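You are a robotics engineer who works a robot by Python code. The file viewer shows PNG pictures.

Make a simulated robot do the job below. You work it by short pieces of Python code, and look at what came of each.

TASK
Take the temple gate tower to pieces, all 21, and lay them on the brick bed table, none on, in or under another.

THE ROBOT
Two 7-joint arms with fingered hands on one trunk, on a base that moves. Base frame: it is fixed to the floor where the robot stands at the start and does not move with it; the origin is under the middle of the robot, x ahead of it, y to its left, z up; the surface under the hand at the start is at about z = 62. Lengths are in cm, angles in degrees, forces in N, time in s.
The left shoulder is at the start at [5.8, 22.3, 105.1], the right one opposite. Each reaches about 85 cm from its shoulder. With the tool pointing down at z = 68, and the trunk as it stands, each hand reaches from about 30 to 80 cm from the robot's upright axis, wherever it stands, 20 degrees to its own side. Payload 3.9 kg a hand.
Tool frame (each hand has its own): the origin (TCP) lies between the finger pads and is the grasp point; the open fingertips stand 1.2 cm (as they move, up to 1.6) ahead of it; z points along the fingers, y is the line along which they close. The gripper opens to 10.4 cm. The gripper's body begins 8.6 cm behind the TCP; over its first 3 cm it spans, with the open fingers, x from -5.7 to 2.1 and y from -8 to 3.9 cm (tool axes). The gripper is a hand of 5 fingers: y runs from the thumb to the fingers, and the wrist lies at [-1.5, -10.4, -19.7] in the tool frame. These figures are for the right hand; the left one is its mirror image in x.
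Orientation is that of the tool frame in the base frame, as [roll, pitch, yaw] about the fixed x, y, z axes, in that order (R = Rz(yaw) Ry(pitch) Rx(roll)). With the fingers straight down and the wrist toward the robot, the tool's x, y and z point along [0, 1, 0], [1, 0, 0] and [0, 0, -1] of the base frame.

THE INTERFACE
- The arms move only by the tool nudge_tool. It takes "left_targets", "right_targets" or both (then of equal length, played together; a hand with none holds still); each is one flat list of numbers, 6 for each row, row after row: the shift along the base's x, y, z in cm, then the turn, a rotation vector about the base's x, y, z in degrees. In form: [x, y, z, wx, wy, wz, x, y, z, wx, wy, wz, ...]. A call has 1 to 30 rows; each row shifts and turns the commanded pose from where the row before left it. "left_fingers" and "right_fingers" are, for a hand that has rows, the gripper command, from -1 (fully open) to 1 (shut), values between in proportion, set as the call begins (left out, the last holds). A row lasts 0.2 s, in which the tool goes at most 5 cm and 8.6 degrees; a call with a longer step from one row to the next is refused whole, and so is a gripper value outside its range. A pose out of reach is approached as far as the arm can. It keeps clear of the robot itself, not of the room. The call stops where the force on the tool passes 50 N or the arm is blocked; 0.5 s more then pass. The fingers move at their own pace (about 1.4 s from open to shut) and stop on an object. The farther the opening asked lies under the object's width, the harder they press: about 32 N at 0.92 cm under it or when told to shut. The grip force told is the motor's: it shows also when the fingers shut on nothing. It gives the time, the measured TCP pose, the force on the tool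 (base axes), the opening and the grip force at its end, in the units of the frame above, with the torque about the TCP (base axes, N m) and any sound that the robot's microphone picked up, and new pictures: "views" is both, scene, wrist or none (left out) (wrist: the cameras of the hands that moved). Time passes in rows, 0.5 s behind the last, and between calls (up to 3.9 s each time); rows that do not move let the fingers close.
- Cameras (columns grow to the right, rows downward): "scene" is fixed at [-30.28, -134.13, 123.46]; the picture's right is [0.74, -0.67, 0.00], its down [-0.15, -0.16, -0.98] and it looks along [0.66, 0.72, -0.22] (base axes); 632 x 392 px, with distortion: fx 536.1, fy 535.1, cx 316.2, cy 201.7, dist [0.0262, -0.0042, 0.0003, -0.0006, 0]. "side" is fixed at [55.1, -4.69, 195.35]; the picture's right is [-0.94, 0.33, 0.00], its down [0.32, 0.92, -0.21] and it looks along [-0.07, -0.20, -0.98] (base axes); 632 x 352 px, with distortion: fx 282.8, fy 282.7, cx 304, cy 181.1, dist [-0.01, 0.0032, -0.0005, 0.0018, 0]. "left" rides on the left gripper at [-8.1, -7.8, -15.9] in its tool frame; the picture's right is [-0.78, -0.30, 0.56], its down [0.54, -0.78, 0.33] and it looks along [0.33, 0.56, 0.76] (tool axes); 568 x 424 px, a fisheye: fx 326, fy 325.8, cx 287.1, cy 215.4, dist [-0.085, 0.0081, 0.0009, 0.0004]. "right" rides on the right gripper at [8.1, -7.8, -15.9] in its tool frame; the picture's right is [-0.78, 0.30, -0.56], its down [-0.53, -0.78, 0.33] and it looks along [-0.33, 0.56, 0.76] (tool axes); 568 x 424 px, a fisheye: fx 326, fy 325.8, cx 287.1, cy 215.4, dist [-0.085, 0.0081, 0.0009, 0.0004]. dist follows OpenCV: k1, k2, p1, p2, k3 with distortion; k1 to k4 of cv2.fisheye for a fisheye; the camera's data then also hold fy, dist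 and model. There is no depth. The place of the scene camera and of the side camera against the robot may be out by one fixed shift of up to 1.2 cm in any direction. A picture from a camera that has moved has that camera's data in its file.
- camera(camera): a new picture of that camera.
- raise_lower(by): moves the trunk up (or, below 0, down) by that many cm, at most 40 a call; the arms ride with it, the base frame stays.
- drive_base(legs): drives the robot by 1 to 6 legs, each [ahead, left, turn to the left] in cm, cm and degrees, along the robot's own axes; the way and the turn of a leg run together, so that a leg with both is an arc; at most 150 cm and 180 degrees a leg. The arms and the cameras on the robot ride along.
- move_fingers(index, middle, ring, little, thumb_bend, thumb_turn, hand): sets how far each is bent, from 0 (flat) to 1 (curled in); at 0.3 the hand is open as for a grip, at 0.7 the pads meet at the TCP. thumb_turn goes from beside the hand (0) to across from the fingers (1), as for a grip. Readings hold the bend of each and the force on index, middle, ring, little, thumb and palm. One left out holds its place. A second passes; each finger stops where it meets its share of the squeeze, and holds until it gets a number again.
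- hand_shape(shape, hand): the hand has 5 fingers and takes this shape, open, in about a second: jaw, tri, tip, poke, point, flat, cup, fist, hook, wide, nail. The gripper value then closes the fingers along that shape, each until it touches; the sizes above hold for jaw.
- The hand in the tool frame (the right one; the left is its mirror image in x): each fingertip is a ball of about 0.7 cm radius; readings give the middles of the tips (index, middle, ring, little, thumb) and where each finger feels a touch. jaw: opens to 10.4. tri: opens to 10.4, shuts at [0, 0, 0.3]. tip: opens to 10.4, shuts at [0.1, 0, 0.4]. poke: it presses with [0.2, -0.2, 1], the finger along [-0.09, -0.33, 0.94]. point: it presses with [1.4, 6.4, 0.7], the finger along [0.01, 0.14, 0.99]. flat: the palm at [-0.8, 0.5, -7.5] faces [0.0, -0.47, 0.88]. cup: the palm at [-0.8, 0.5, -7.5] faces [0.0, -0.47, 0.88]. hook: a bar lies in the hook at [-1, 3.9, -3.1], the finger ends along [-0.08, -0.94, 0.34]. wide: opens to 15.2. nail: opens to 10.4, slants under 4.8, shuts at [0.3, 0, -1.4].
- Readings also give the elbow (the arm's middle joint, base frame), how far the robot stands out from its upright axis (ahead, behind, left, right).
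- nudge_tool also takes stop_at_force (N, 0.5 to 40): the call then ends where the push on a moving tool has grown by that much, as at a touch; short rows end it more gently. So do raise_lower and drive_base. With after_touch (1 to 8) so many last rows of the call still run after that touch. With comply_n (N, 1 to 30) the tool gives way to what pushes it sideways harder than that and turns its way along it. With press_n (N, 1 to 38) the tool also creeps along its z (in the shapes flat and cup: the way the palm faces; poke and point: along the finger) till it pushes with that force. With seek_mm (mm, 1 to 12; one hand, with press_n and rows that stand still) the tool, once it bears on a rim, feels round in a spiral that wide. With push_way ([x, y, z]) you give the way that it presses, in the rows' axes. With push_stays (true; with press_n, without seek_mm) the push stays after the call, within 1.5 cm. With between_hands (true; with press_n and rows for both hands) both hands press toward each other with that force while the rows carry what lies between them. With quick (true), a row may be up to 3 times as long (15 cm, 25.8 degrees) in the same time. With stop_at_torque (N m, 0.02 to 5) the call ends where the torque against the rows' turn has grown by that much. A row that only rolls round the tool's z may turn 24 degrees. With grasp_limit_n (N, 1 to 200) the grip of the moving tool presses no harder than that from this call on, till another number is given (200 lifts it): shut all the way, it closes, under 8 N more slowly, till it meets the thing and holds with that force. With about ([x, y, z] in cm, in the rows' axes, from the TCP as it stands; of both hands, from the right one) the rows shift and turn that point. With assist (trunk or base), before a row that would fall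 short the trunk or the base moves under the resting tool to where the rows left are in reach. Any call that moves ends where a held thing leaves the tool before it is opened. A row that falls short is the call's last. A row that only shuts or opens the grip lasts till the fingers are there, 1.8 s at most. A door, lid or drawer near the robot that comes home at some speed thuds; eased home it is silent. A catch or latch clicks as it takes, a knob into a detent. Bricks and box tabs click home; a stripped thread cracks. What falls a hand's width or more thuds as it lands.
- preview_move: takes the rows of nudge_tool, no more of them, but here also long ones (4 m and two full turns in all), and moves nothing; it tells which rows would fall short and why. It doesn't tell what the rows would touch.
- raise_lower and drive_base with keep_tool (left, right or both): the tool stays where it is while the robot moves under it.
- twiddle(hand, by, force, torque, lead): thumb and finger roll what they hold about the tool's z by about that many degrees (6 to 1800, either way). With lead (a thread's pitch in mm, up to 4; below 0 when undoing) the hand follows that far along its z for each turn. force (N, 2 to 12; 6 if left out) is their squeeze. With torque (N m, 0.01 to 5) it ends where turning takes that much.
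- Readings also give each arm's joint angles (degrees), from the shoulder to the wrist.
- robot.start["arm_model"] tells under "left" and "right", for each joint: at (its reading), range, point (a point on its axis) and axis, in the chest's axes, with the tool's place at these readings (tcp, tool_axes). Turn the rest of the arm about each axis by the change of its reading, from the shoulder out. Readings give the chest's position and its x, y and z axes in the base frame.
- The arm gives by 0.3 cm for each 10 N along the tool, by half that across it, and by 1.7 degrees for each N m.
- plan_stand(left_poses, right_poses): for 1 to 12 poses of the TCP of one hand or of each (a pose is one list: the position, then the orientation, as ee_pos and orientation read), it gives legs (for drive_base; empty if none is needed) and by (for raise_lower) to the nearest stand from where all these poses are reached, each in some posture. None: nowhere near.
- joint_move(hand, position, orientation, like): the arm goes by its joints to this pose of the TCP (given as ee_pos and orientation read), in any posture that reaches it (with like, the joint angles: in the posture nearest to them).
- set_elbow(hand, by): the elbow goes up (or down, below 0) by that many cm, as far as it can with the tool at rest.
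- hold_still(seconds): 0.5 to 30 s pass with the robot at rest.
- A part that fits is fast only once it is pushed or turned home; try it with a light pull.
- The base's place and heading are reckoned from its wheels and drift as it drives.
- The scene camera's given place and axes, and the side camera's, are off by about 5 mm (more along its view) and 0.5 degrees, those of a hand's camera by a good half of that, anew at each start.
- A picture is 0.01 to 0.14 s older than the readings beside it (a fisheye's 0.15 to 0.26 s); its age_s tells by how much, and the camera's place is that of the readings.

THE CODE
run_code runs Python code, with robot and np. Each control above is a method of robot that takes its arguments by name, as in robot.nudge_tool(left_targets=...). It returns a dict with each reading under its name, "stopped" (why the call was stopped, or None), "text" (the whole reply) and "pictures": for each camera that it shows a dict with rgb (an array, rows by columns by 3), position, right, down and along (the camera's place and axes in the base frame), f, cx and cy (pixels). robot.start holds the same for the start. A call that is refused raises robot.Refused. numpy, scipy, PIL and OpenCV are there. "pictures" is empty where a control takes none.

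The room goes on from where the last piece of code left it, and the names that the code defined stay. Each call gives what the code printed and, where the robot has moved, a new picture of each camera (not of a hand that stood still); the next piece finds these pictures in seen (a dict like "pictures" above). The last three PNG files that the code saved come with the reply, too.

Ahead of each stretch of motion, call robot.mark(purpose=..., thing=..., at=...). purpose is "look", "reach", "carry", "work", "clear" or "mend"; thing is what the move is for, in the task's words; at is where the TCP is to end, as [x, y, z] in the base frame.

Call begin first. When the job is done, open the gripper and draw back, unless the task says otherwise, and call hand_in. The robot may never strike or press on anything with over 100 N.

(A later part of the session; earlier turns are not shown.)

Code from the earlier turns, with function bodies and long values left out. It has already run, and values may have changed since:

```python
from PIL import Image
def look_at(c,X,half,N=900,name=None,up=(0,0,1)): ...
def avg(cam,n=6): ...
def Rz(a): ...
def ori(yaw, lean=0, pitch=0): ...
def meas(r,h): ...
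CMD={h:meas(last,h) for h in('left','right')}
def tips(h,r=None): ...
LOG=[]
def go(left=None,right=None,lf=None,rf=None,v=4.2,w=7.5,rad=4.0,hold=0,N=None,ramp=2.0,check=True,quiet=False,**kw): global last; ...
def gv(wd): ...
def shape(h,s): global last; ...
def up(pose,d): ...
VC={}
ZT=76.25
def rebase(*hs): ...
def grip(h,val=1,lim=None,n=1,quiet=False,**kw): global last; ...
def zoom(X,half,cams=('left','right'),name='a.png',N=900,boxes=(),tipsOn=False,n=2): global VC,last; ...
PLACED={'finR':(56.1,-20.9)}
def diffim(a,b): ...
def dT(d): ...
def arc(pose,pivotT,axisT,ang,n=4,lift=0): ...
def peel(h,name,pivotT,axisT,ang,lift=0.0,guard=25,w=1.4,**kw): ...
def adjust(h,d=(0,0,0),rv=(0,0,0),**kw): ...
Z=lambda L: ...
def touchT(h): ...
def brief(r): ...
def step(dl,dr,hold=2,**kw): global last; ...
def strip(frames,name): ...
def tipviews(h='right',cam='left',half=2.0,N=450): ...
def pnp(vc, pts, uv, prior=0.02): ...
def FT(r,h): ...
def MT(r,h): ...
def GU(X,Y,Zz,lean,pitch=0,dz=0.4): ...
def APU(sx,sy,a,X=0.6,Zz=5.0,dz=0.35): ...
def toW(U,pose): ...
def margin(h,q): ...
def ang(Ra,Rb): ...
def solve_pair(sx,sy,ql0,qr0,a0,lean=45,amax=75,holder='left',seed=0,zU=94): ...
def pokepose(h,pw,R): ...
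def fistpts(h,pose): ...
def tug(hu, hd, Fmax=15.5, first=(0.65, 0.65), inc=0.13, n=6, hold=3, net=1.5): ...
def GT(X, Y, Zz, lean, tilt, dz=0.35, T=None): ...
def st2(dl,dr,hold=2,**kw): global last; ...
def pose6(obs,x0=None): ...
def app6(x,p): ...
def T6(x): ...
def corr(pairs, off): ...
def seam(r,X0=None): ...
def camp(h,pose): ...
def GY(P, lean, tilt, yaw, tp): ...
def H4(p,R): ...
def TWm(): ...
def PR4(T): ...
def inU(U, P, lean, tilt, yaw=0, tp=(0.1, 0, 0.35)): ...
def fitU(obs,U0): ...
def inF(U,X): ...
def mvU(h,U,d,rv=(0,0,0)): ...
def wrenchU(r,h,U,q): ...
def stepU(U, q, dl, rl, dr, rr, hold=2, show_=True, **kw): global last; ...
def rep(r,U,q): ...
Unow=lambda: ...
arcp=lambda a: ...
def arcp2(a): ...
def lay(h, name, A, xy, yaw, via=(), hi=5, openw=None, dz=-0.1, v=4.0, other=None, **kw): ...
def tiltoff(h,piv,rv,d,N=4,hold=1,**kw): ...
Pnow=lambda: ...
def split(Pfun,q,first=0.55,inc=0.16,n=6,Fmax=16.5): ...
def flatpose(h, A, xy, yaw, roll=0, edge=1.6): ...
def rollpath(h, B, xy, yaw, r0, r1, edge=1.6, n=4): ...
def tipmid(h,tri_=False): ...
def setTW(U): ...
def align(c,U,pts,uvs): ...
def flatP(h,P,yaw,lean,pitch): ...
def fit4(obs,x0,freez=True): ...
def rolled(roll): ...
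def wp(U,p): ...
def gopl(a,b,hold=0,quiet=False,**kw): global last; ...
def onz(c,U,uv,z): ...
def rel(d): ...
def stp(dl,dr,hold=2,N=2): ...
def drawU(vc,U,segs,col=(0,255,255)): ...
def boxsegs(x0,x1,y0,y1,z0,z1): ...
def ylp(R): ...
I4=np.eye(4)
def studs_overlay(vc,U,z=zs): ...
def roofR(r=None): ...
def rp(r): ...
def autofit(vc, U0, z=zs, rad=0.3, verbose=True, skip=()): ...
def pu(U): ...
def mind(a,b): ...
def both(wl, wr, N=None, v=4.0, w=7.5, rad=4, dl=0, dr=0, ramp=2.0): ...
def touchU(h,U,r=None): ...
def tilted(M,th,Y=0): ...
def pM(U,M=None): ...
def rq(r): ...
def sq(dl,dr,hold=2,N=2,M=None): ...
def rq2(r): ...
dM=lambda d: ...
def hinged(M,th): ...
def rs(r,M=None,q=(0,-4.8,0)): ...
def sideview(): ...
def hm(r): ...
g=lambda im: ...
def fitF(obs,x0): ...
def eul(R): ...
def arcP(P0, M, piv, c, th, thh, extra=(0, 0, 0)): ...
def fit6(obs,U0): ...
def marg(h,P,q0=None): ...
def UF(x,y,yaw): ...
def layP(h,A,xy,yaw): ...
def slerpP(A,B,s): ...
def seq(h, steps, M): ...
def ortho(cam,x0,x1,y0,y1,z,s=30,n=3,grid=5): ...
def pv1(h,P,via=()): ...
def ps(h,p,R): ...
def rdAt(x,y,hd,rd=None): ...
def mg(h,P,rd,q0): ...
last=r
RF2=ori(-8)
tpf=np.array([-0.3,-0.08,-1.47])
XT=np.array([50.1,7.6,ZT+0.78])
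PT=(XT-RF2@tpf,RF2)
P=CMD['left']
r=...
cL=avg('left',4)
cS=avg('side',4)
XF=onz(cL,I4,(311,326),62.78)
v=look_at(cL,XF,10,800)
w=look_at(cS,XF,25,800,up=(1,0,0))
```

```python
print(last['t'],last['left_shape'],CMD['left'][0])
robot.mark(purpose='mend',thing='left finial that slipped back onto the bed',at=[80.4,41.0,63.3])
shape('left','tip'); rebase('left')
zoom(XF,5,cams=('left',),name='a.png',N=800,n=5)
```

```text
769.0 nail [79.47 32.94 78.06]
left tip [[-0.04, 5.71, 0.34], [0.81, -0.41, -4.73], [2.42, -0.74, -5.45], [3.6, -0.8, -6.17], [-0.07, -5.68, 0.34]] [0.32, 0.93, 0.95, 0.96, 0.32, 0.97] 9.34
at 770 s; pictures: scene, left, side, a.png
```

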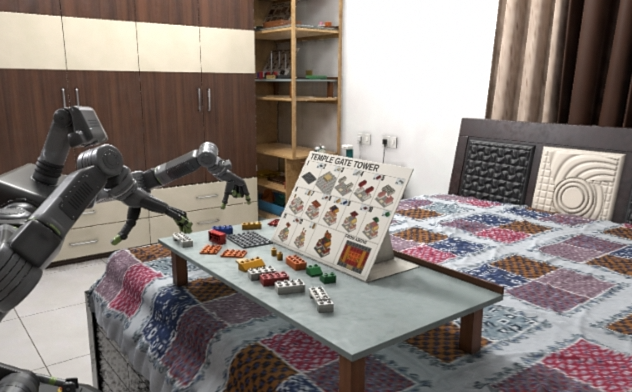

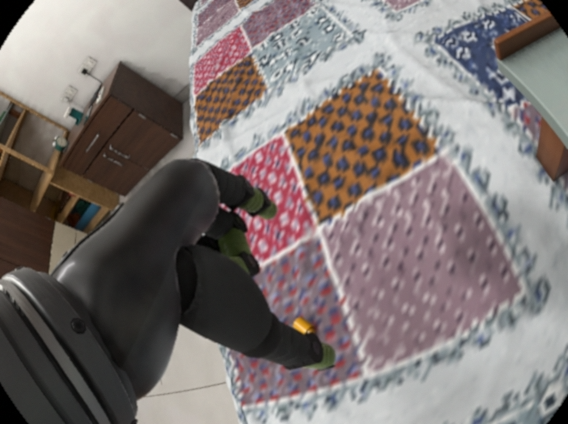

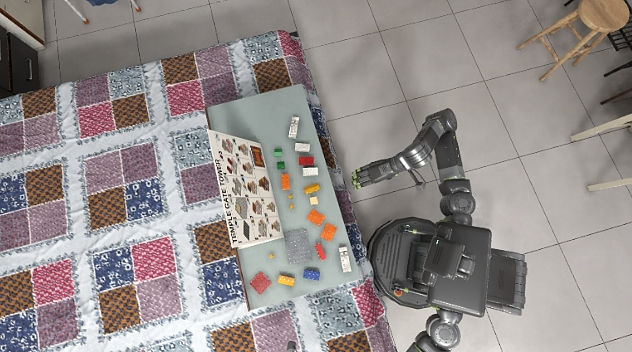

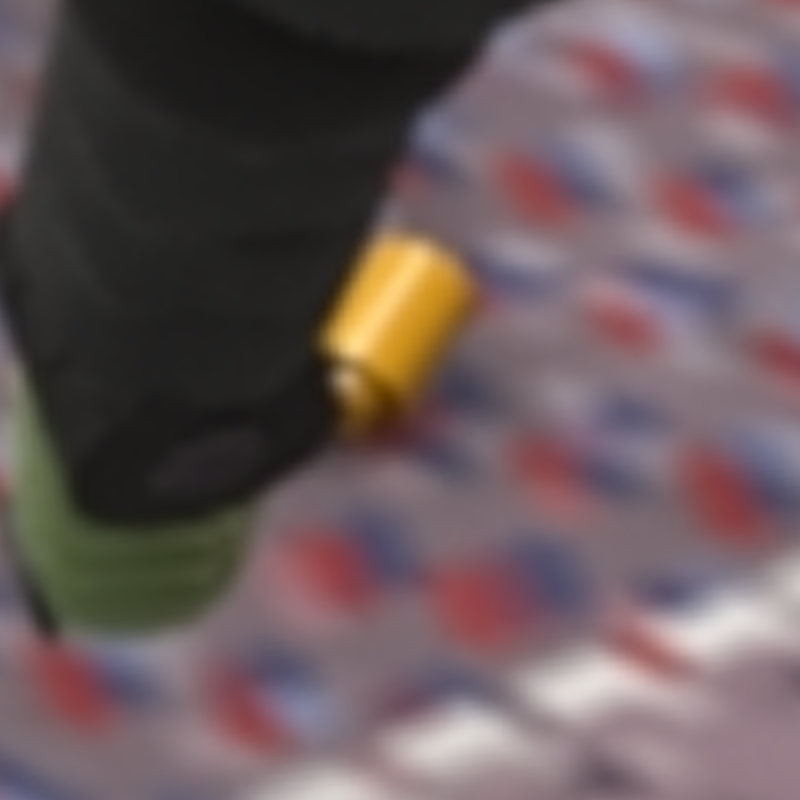

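```python
v=VC['left']
A_=onz(v,I4,(425+6,268+2),62.78); B_=onz(v,I4,(366+6,383+2),62.78); d=A_-B_; print(A_,B_,np.linalg.norm(d),np.degrees(np.arctan2(d[1],d[0])))
ax=d/np.linalg.norm(d); YAW=float(np.degrees(np.arctan2(d[1],d[0]))); FM=(A_+B_)/2-ax*0.215; print(FM)
for x in LOG:
    if x.get('left_shape')=='tip' and 1.0<x['left_grip_width']<4.6: print(x['t'],x['left_grip_width'],x['left_fingertips'][0],x['left_fingertips'][4])
print(marg('left',(FM+[0,0,0.5],ori(YAW))))
```

```text
[81.64 42.18 62.78] [80.17 41.03 62.78] 1.8717804549605583 38.13136495571777
[80.73 41.47 62.78]
397.1 4.22 [0.05, 2.79, 0.34] [-0.04, -2.95, 0.34]
647.0 1.31 [-0.15, 1.21, 0.32] [-0.04, -1.28, 0.27]
(np.float64(0.01), [81.0, 64.0, -53.0, 80.0, 38.0, -88.0, 81.0], 6, 27)
at 770 s; pictures: none, as the robot has not moved
```

```python
RF=ori(YAW); tpt=np.array([-0.05,-0.05,0.33])
PF=(np.r_[FM[:2],62.93]-RF@tpt,RF)
robot.mark(purpose='mend',thing='left finial that slipped back onto the bed',at=[float(x) for x in PF[0]])
r=go(left=[up(PF,6),up(PF,1.8)],v=3.2,rad=4,ramp=2.5,hold=3,lf=gv(4.0),quiet=True)
UFN=H4(FM,Rz(YAW))
print(r['stopped'],r['left_grip_width'],inF(UFN,tips('left'))[[0,4]].round(2).tolist(),r['left_elbow'])
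zoom(FM,4.5,cams=('left',),name='a.png',N=900,n=4,tipsOn=True)
```

```text
None 4.02 [[2.87, 0.04, 1.94], [-2.65, 0.09, 2.03]] [47.99, 55.81, 82.35]
at 773 s; pictures: scene, left, side, a.png
```

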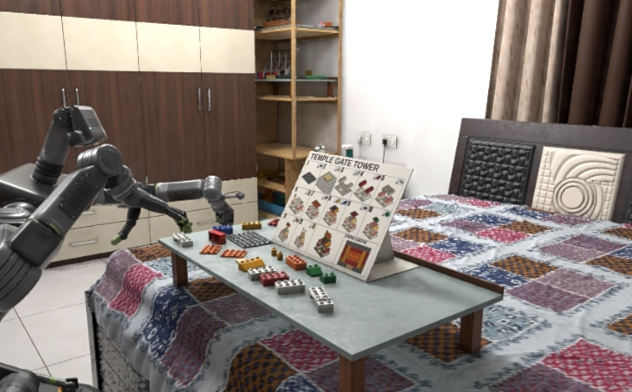

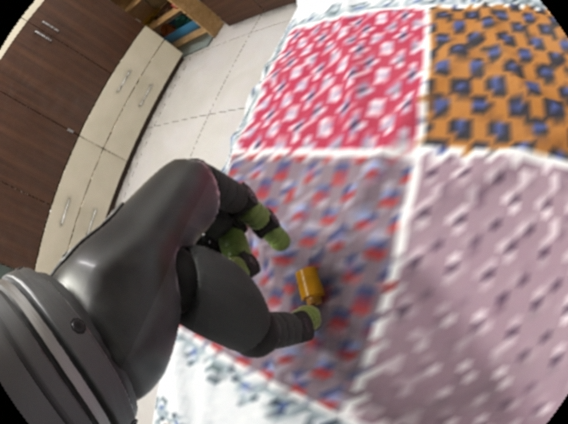

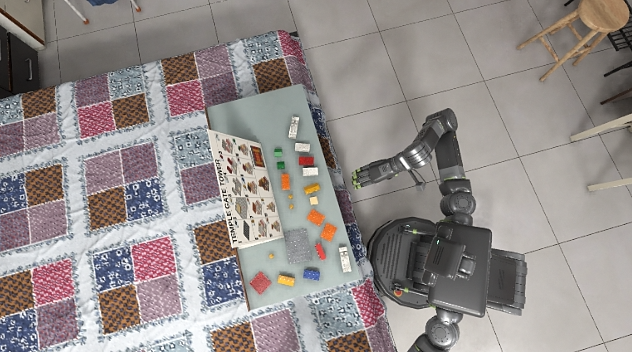

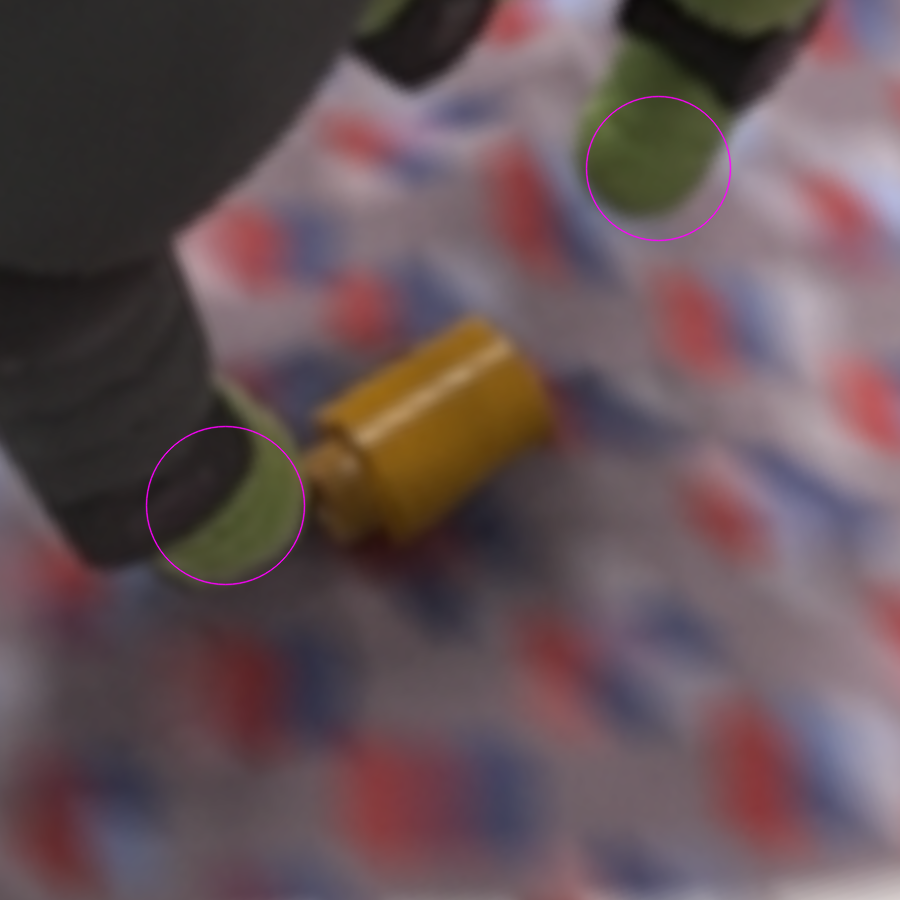

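```python
v=VC['left']
A_=onz(v,I4,(510+6,378+4),62.78); B_=onz(v,I4,(358+6,479+4),62.78); d=A_-B_; YAW2=float(np.degrees(np.arctan2(d[1],d[0]))); ax=d/np.linalg.norm(d)
FM=(A_+B_)/2-ax*0.215; print(FM,np.linalg.norm(d),YAW2)
UFN=H4(FM,Rz(YAW2)); tt=tips('left')[[0,4]]; print(inF(UFN,tt).round(2).tolist())
cur=np.degrees(np.arctan2(*(tt[0]-tt[1])[[1,0]])); dy=YAW2-cur; mid=tt.mean(0); print(cur,dy)
P=CMD['left']; Rn=Rz(dy)
Pn=(np.r_[FM[:2],62.95]+Rn@(P[0]-mid),Rn@P[1])
r=go(left=[up(Pn,0.8),Pn],N=6,rad=0.5,hold=2,quiet=True)
print(r['stopped'],r['left_wrist_force'],r['left_finger forces'],inF(UFN,tips('left'))[[0,4]].round(2).tolist(),touchU('left',UFN))
zoom(FM,4.5,cams=('left',),name='a.png',N=900,n=4,tipsOn=True)
```

```text
[80.49 41.57 62.78] 1.9365746555017762 31.88559423044276
[[3.0, 0.14, 1.94], [-2.49, -0.42, 2.03]]
37.683749950337216 -5.798155719894456
None [-0.7, -0.2, 1.9] [2.7, 0.0, 0.0, 0.1, 0.1, 0.0] [[2.76, 0.04, 0.21], [-2.76, 0.01, 0.28]] [[2.97, 0.48, -0.56], None, None, None, None]
at 775 s; pictures: scene, left, side, a.png
```

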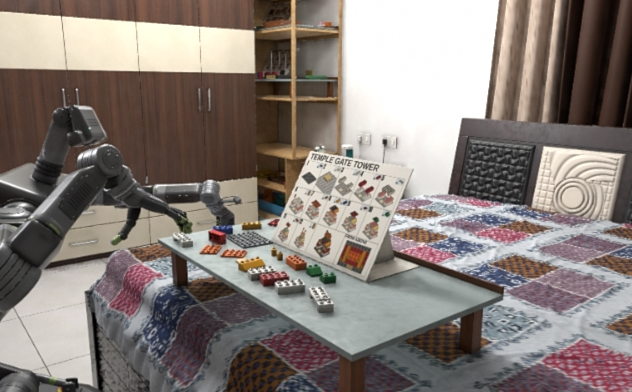

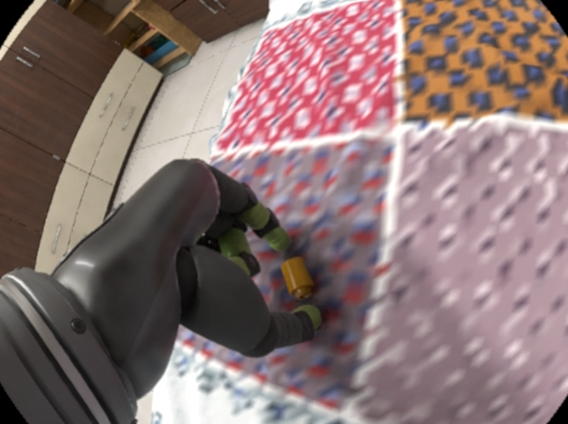

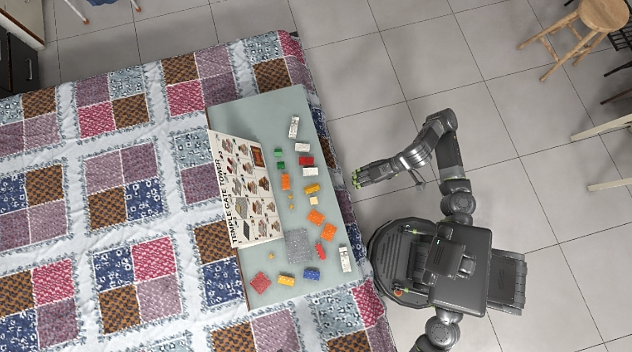

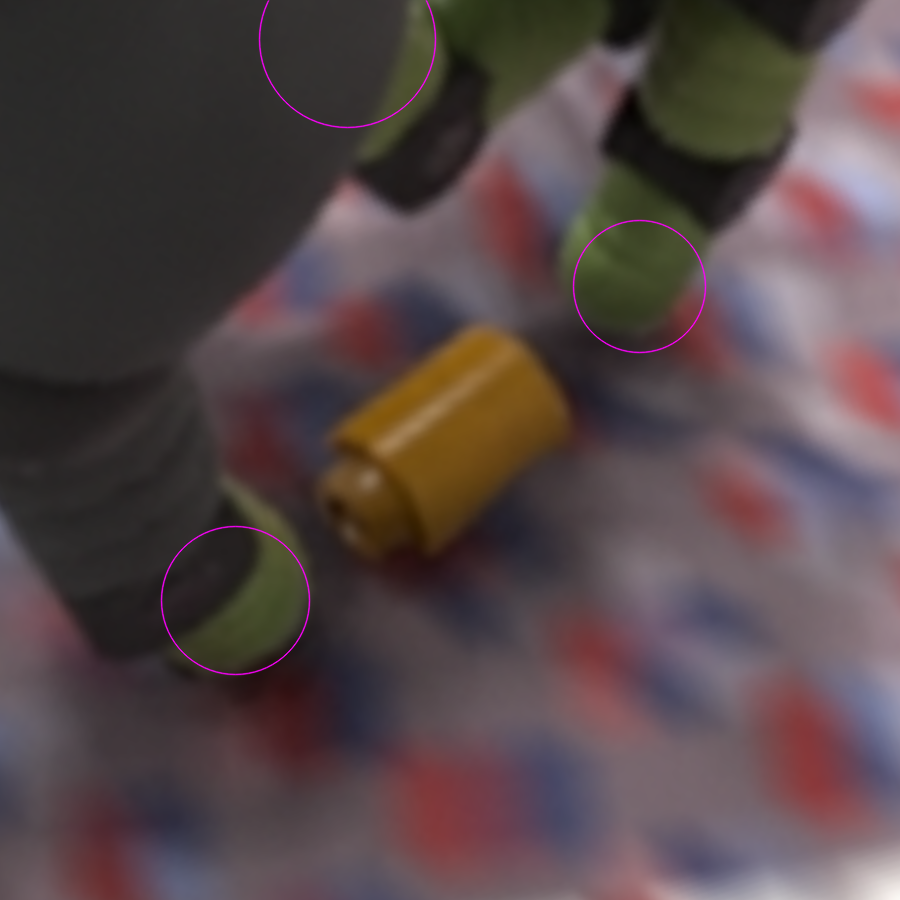

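```python
r=grip('left',1,lim=5,n=3,quiet=True)
print(r['stopped'],r['left_grip_width'],r['left_wrist_force'],r['left_finger forces'],inF(UFN,tips('left'))[[0,4]].round(2).tolist(),touchU('left',UFN))
zoom(FM,4,cams=('left',),name='a.png',N=900,n=4,tipsOn=True)
```

```text
None 1.4 [0.0, -0.4, -0.8] [5.7, 0.0, 0.0, 0.0, 5.4, 0.1] [[1.54, 0.02, 0.0], [-1.6, -0.01, 0.25]] [[1.27, -0.05, 0.19], None, None, None, [-1.08, -0.07, 0.23]]
at 776 s; pictures: scene, left, side, a.png
```

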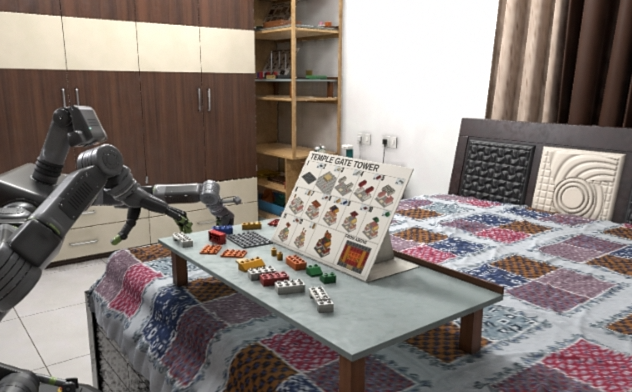

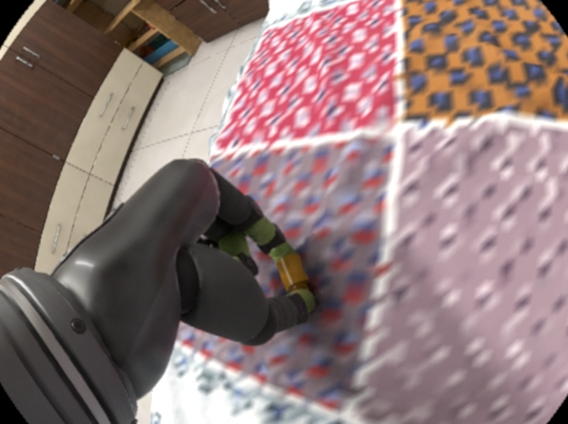

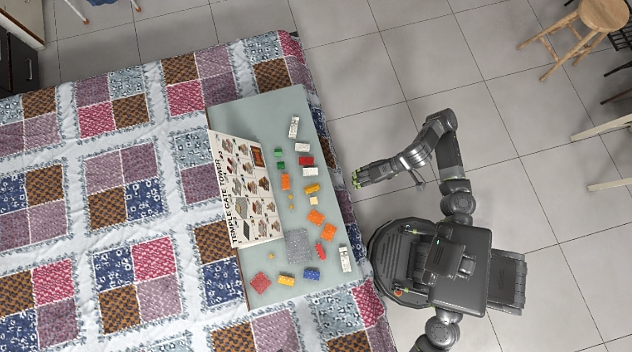

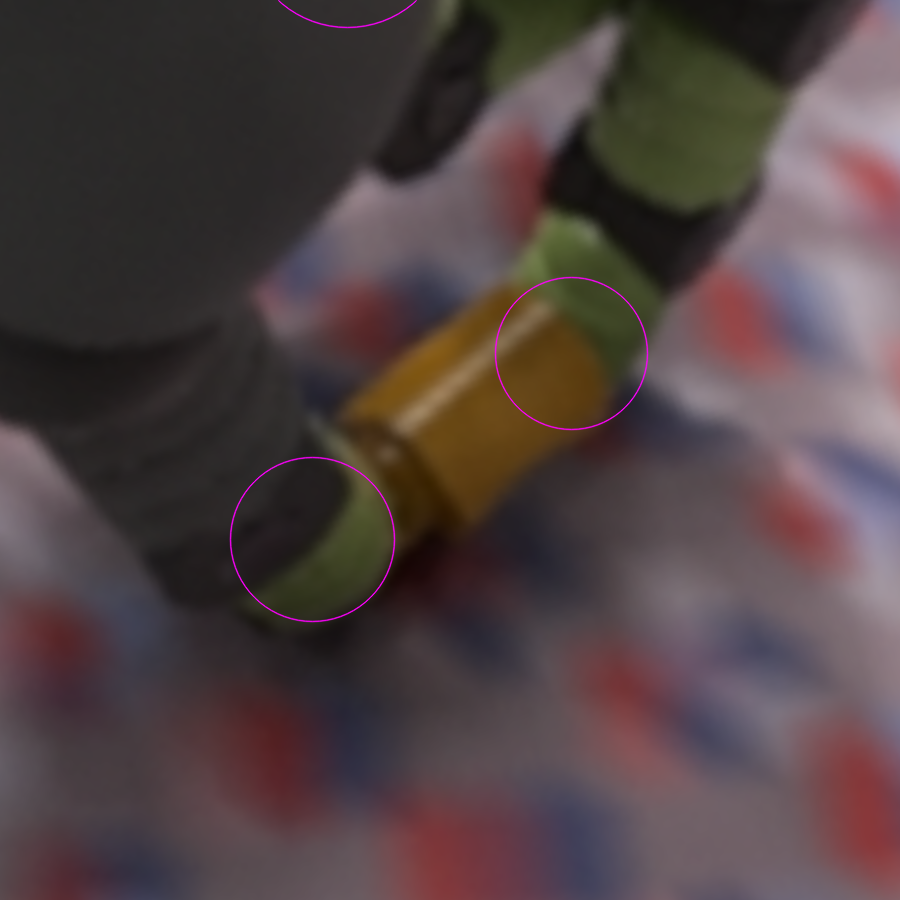

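```python
P=CMD['left']
robot.mark(purpose='carry',thing='left finial',at=[float(x) for x in P[0]+[0,0,2.2]])
AFN=np.linalg.inv(H4(*meas(last,'left')))@UFN@T6([0.05,0,0.08,0,0,0])
r=go(left=[up(P,2.2)],N=5,hold=5,quiet=True)
print(r['stopped'],r['left_grip_width'],r['left_fingertips'][0],r['left_fingertips'][4],r['left_finger forces'],r.get('left_touch'))
print(LOG[-2]['left_fingertips'][0],LOG[-2]['left_fingertips'][4],LOG[-2].get('left_touch'))
zoom(tips('left')[[0,4]].mean(0),4,cams=('left',),name='a.png',N=900,n=4,tipsOn=True)
```

```text
None 1.35 [0.01, 1.46, 0.5] [0.02, -1.68, 0.27] [6.0, 0.0, 0.1, 0.0, 5.6, 0.1] [[-0.03, 1.16, 0.29], None, None, None, [0.09, -1.14, 0.35]]
[0.01, 1.46, 0.5] [0.02, -1.68, 0.27] [[-0.06, 1.19, 0.32], None, None, None, [-0.05, -1.16, 0.28]]
at 779 s; pictures: scene, left, side, a.png
```

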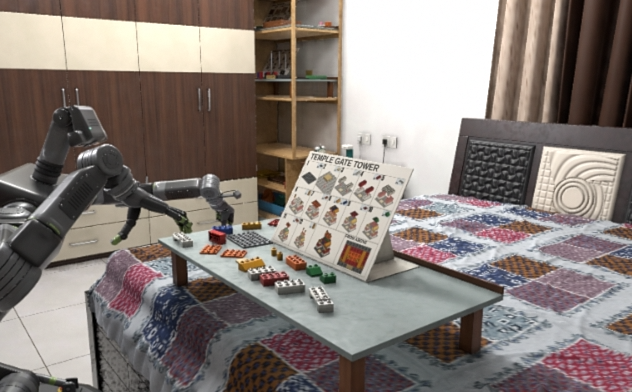

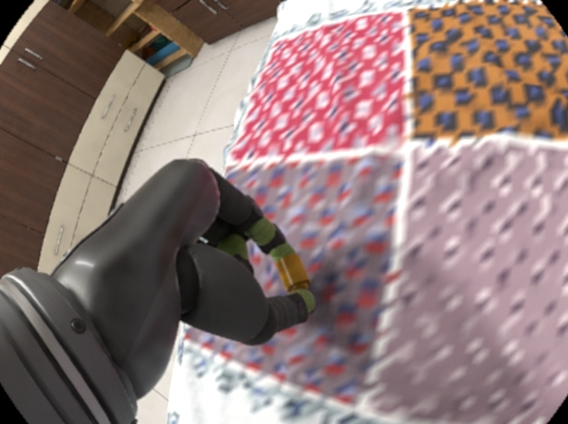

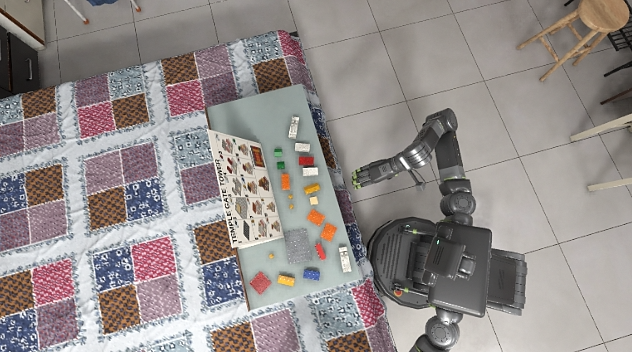

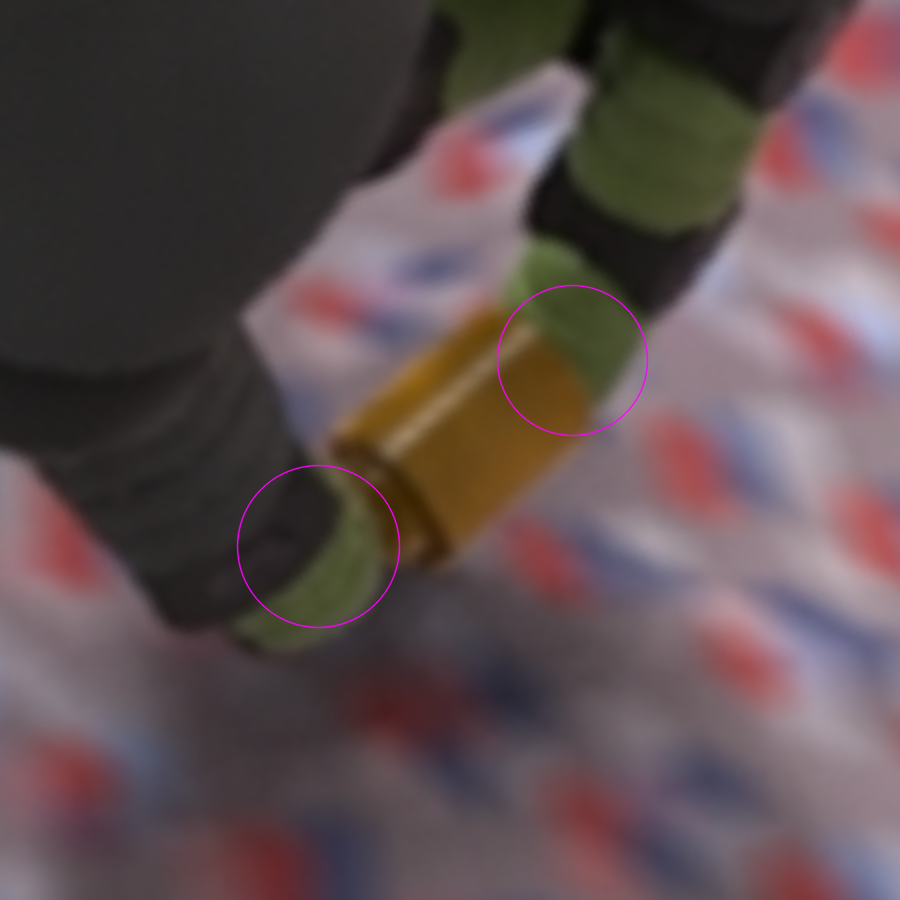

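```python
UT=H4(np.array([68.7,-0.6,ZT+0.78]),Rz(-10)); PT=PR4(UT@np.linalg.inv(AFN)); print(PT[0],ylp(PT[1]))
robot.mark(purpose='carry',thing='left finial',at=[float(x) for x in PT[0]])
r=go(left=[(np.array([76,29,83.5]),ori(20)),up(PT,6.5),up(PT,1.1)],v=3.6,rad=6,ramp=3,hold=2,quiet=True)
print(r['stopped'],r['left_grip_width'],r['left_finger forces'],r.get('left_touch'),inF(UT,tips('left'))[[0,4]].round(2).tolist(),r['left_elbow'])
zoom(UT[:3,3],8,cams=('left',),name='a.png',N=900,n=2,tipsOn=True)
```

```text
[68.73 -0.61 77.46] [-9.3 -0.1 -0.2]
None 1.35 [5.9, 0.0, 0.0, 0.0, 5.1, 0.0] [[-0.06, 1.17, 0.39], None, None, None, [-0.14, -1.15, 0.35]] [[1.46, 0.23, 1.19], [-1.68, 0.11, 1.45]] [52.95, 30.36, 86.55]
at 784 s; pictures: scene, left, side, a.png
```

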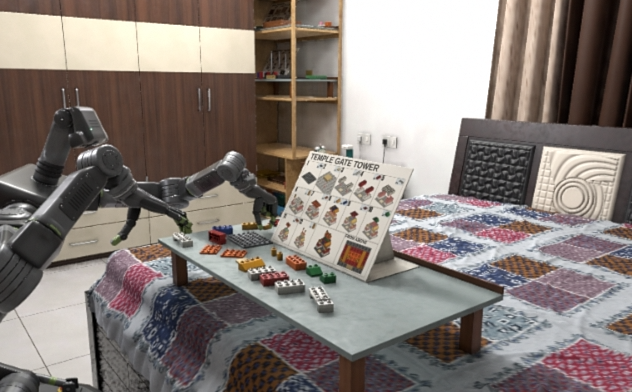

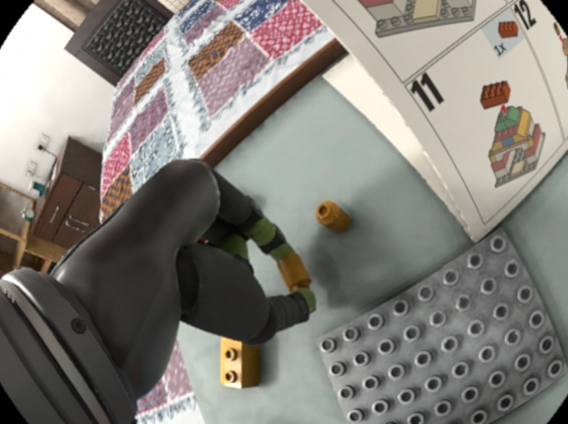

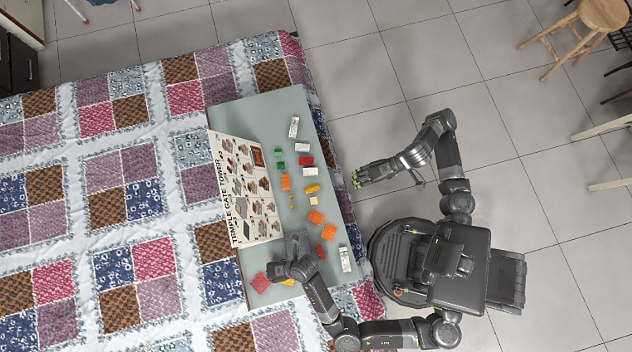

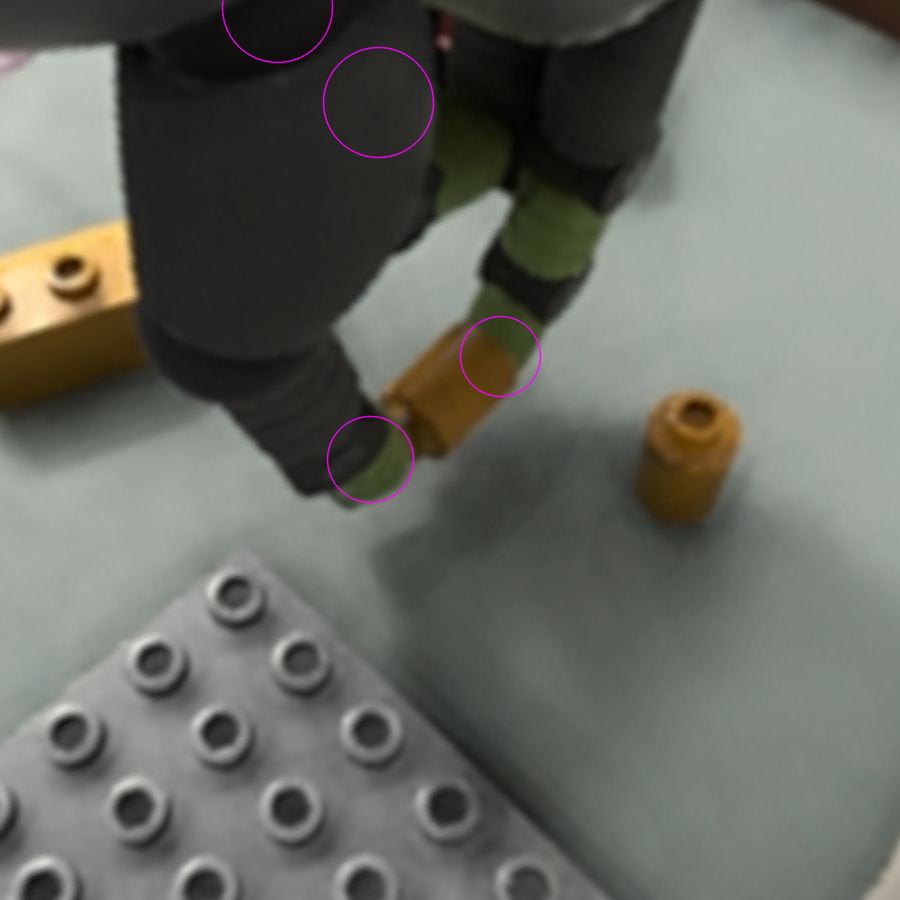

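```python
r=go(left=[up(PT,-0.3)],v=0.3,ramp=0.5,stop_at_force=1.5,quiet=True,hold=1)
print(r['stopped'],r['left_wrist_force'],r['left_finger forces'],inF(UT,tips('left'))[[0,4]].round(2).tolist(),touchU('left',UT))
zoom(UT[:3,3],5,cams=('left',),name='a.png',N=800,n=2,tipsOn=True)
```

```text
None [0.4, 1.8, 5.0] [5.4, 0.0, 0.1, 0.0, 3.4, 0.0] [[1.02, 0.13, 0.22], [-1.38, 0.15, 0.36]] [[1.01, 0.05, 0.36], None, None, None, [-0.95, 0.01, 0.29]]
at 785 s; pictures: scene, left, side, a.png
```

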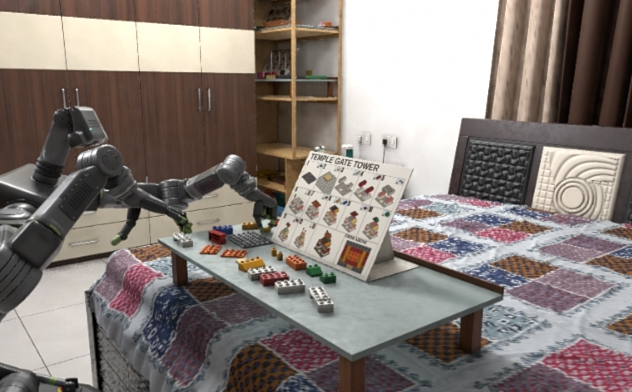

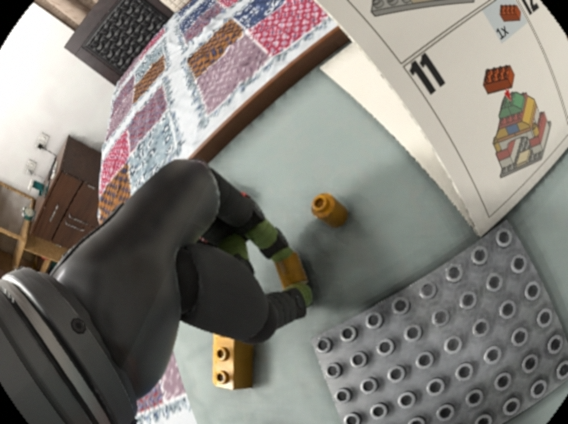

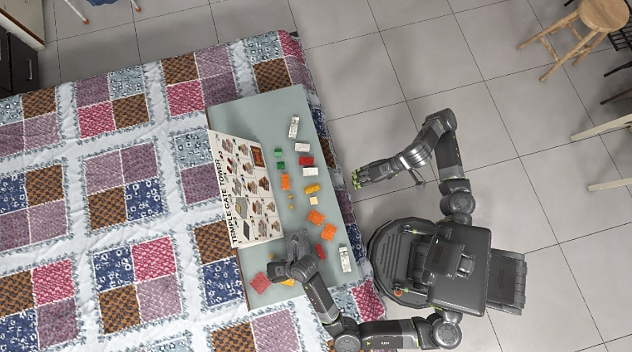

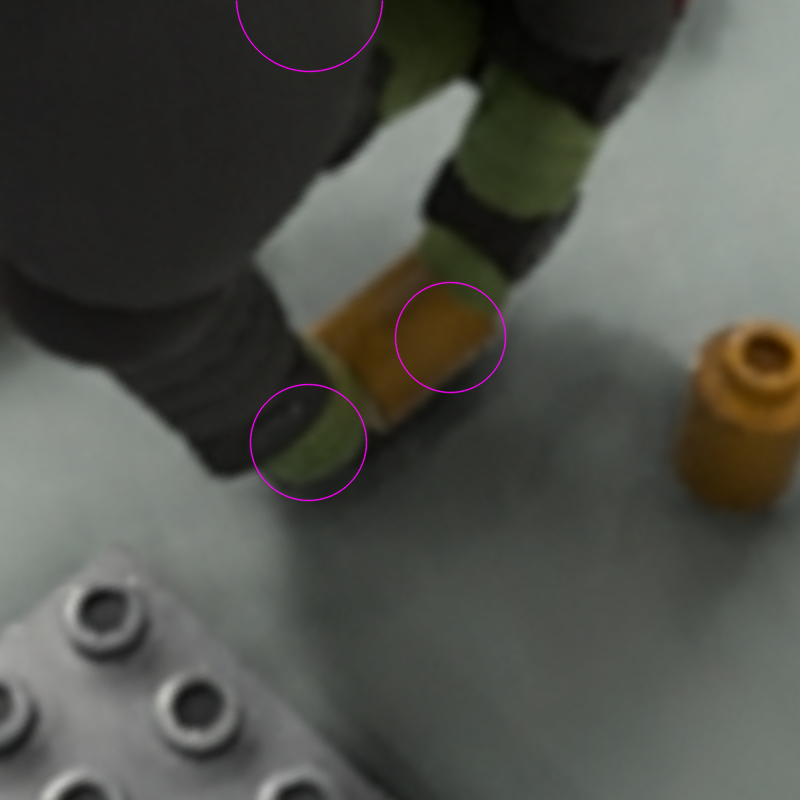

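```python
P=CMD['left']
robot.mark(purpose='clear',thing='left finial',at=[float(x) for x in P[0]+[0,0,8]])
r=go(left=[up(P,0.4)],N=2,hold=3,lf=gv(3.5),quiet=True,check=False)
print(r['stopped'],r['left_wrist_force'],r['left_finger forces'],r['left_grip_width'],inF(UT,tips('left'))[[0,4]].round(2).tolist(),touchU('left',UT))
zoom(UT[:3,3],5,cams=('left',),name='a.png',N=800,n=2,tipsOn=True)
```

```text
None [0.2, 0.3, 2.3] [0.1, 0.0, 0.0, 0.0, 0.0, 0.1] 3.53 [[2.71, 0.27, 0.3], [-2.3, 0.21, 0.35]] []
at 787 s; pictures: scene, left, side, a.png
```

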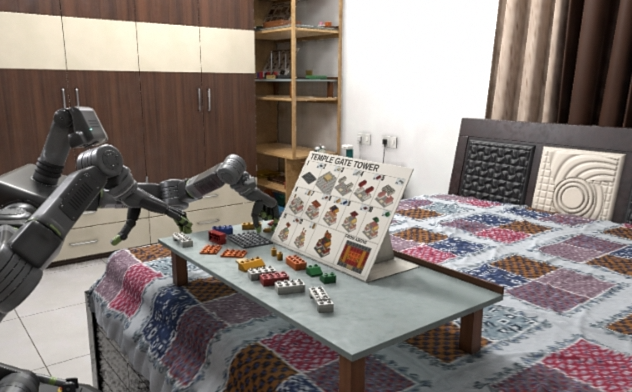

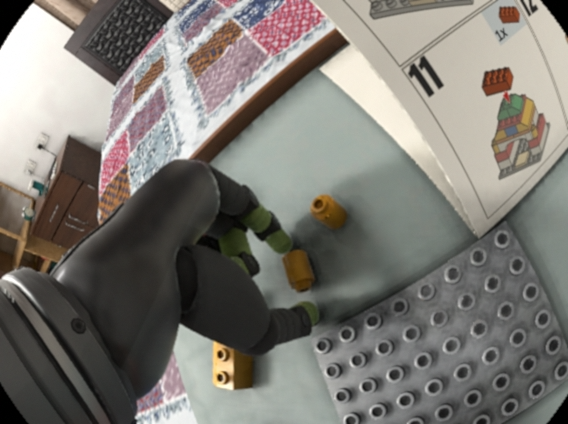

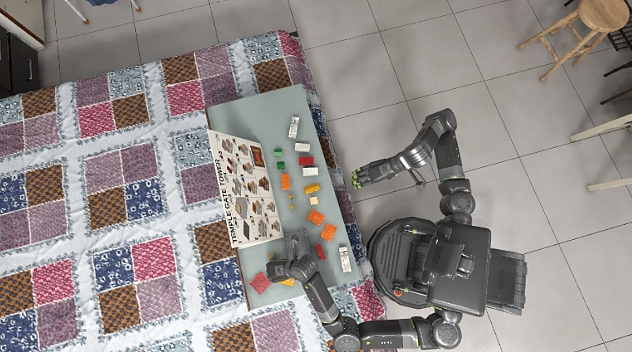

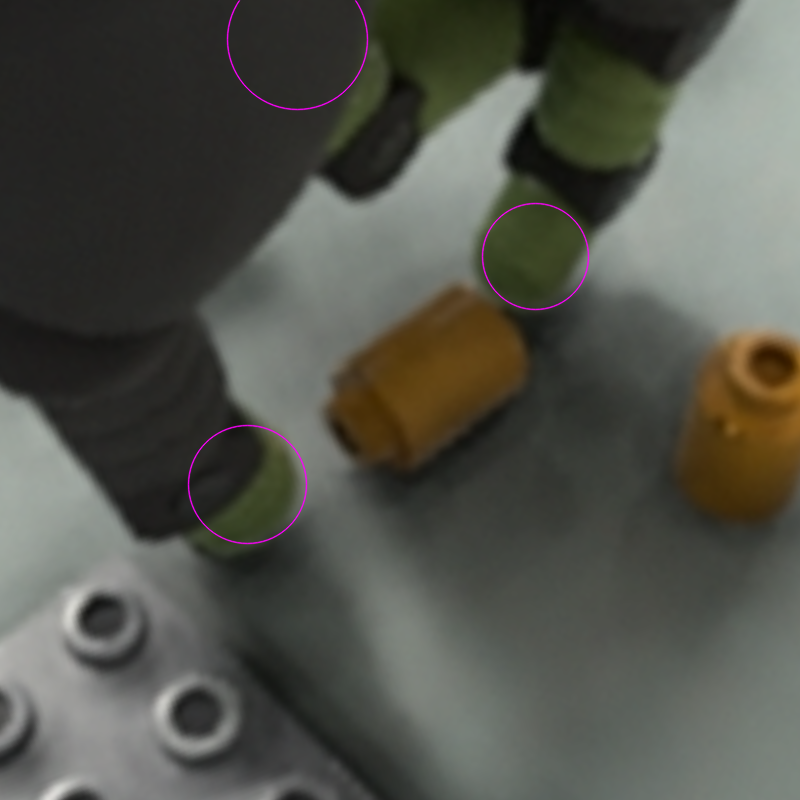

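```python
PLACED['finialL']=(68.9,-0.7)
P=CMD['left']; PE=(np.array([58,21,93.]),ori(-35))
robot.mark(purpose='clear',thing='left finial',at=[float(x) for x in PE[0]])
r=go(left=[up(P,8),PE],v=3.8,rad=4,ramp=2.5,quiet=True)
r=grip('left',-1,n=2,quiet=True)
print(r['left_ee_pos'],r['right_ee_pos'],r['left_finger forces'],r['right_finger forces'],r.get('stops so far'))
im=ortho('side',34,88,-76,18,ZT+1,16,n=8,grid=1000); Image.fromarray(im).save('a.png')
zoom(np.array([66,0,77.]),20,cams=('left',),name='b.png',N=1000,n=4)
zoom(np.array([52,-22,77.]),34,cams=('scene',),name='c.png',N=1300,n=6)
```

```text
[58.28, 21.13, 93.07] [22.33, -18.49, 86.59] [0.1, 0.0, 0.1, 0.0, 0.0, 0.0] [0.1, 0.1, 0.1, 0.0, 0.0, 0.0] 1, the hardest at 62 N
at 805 s; pictures: scene, left, side, a.png, b.png, c.png
```

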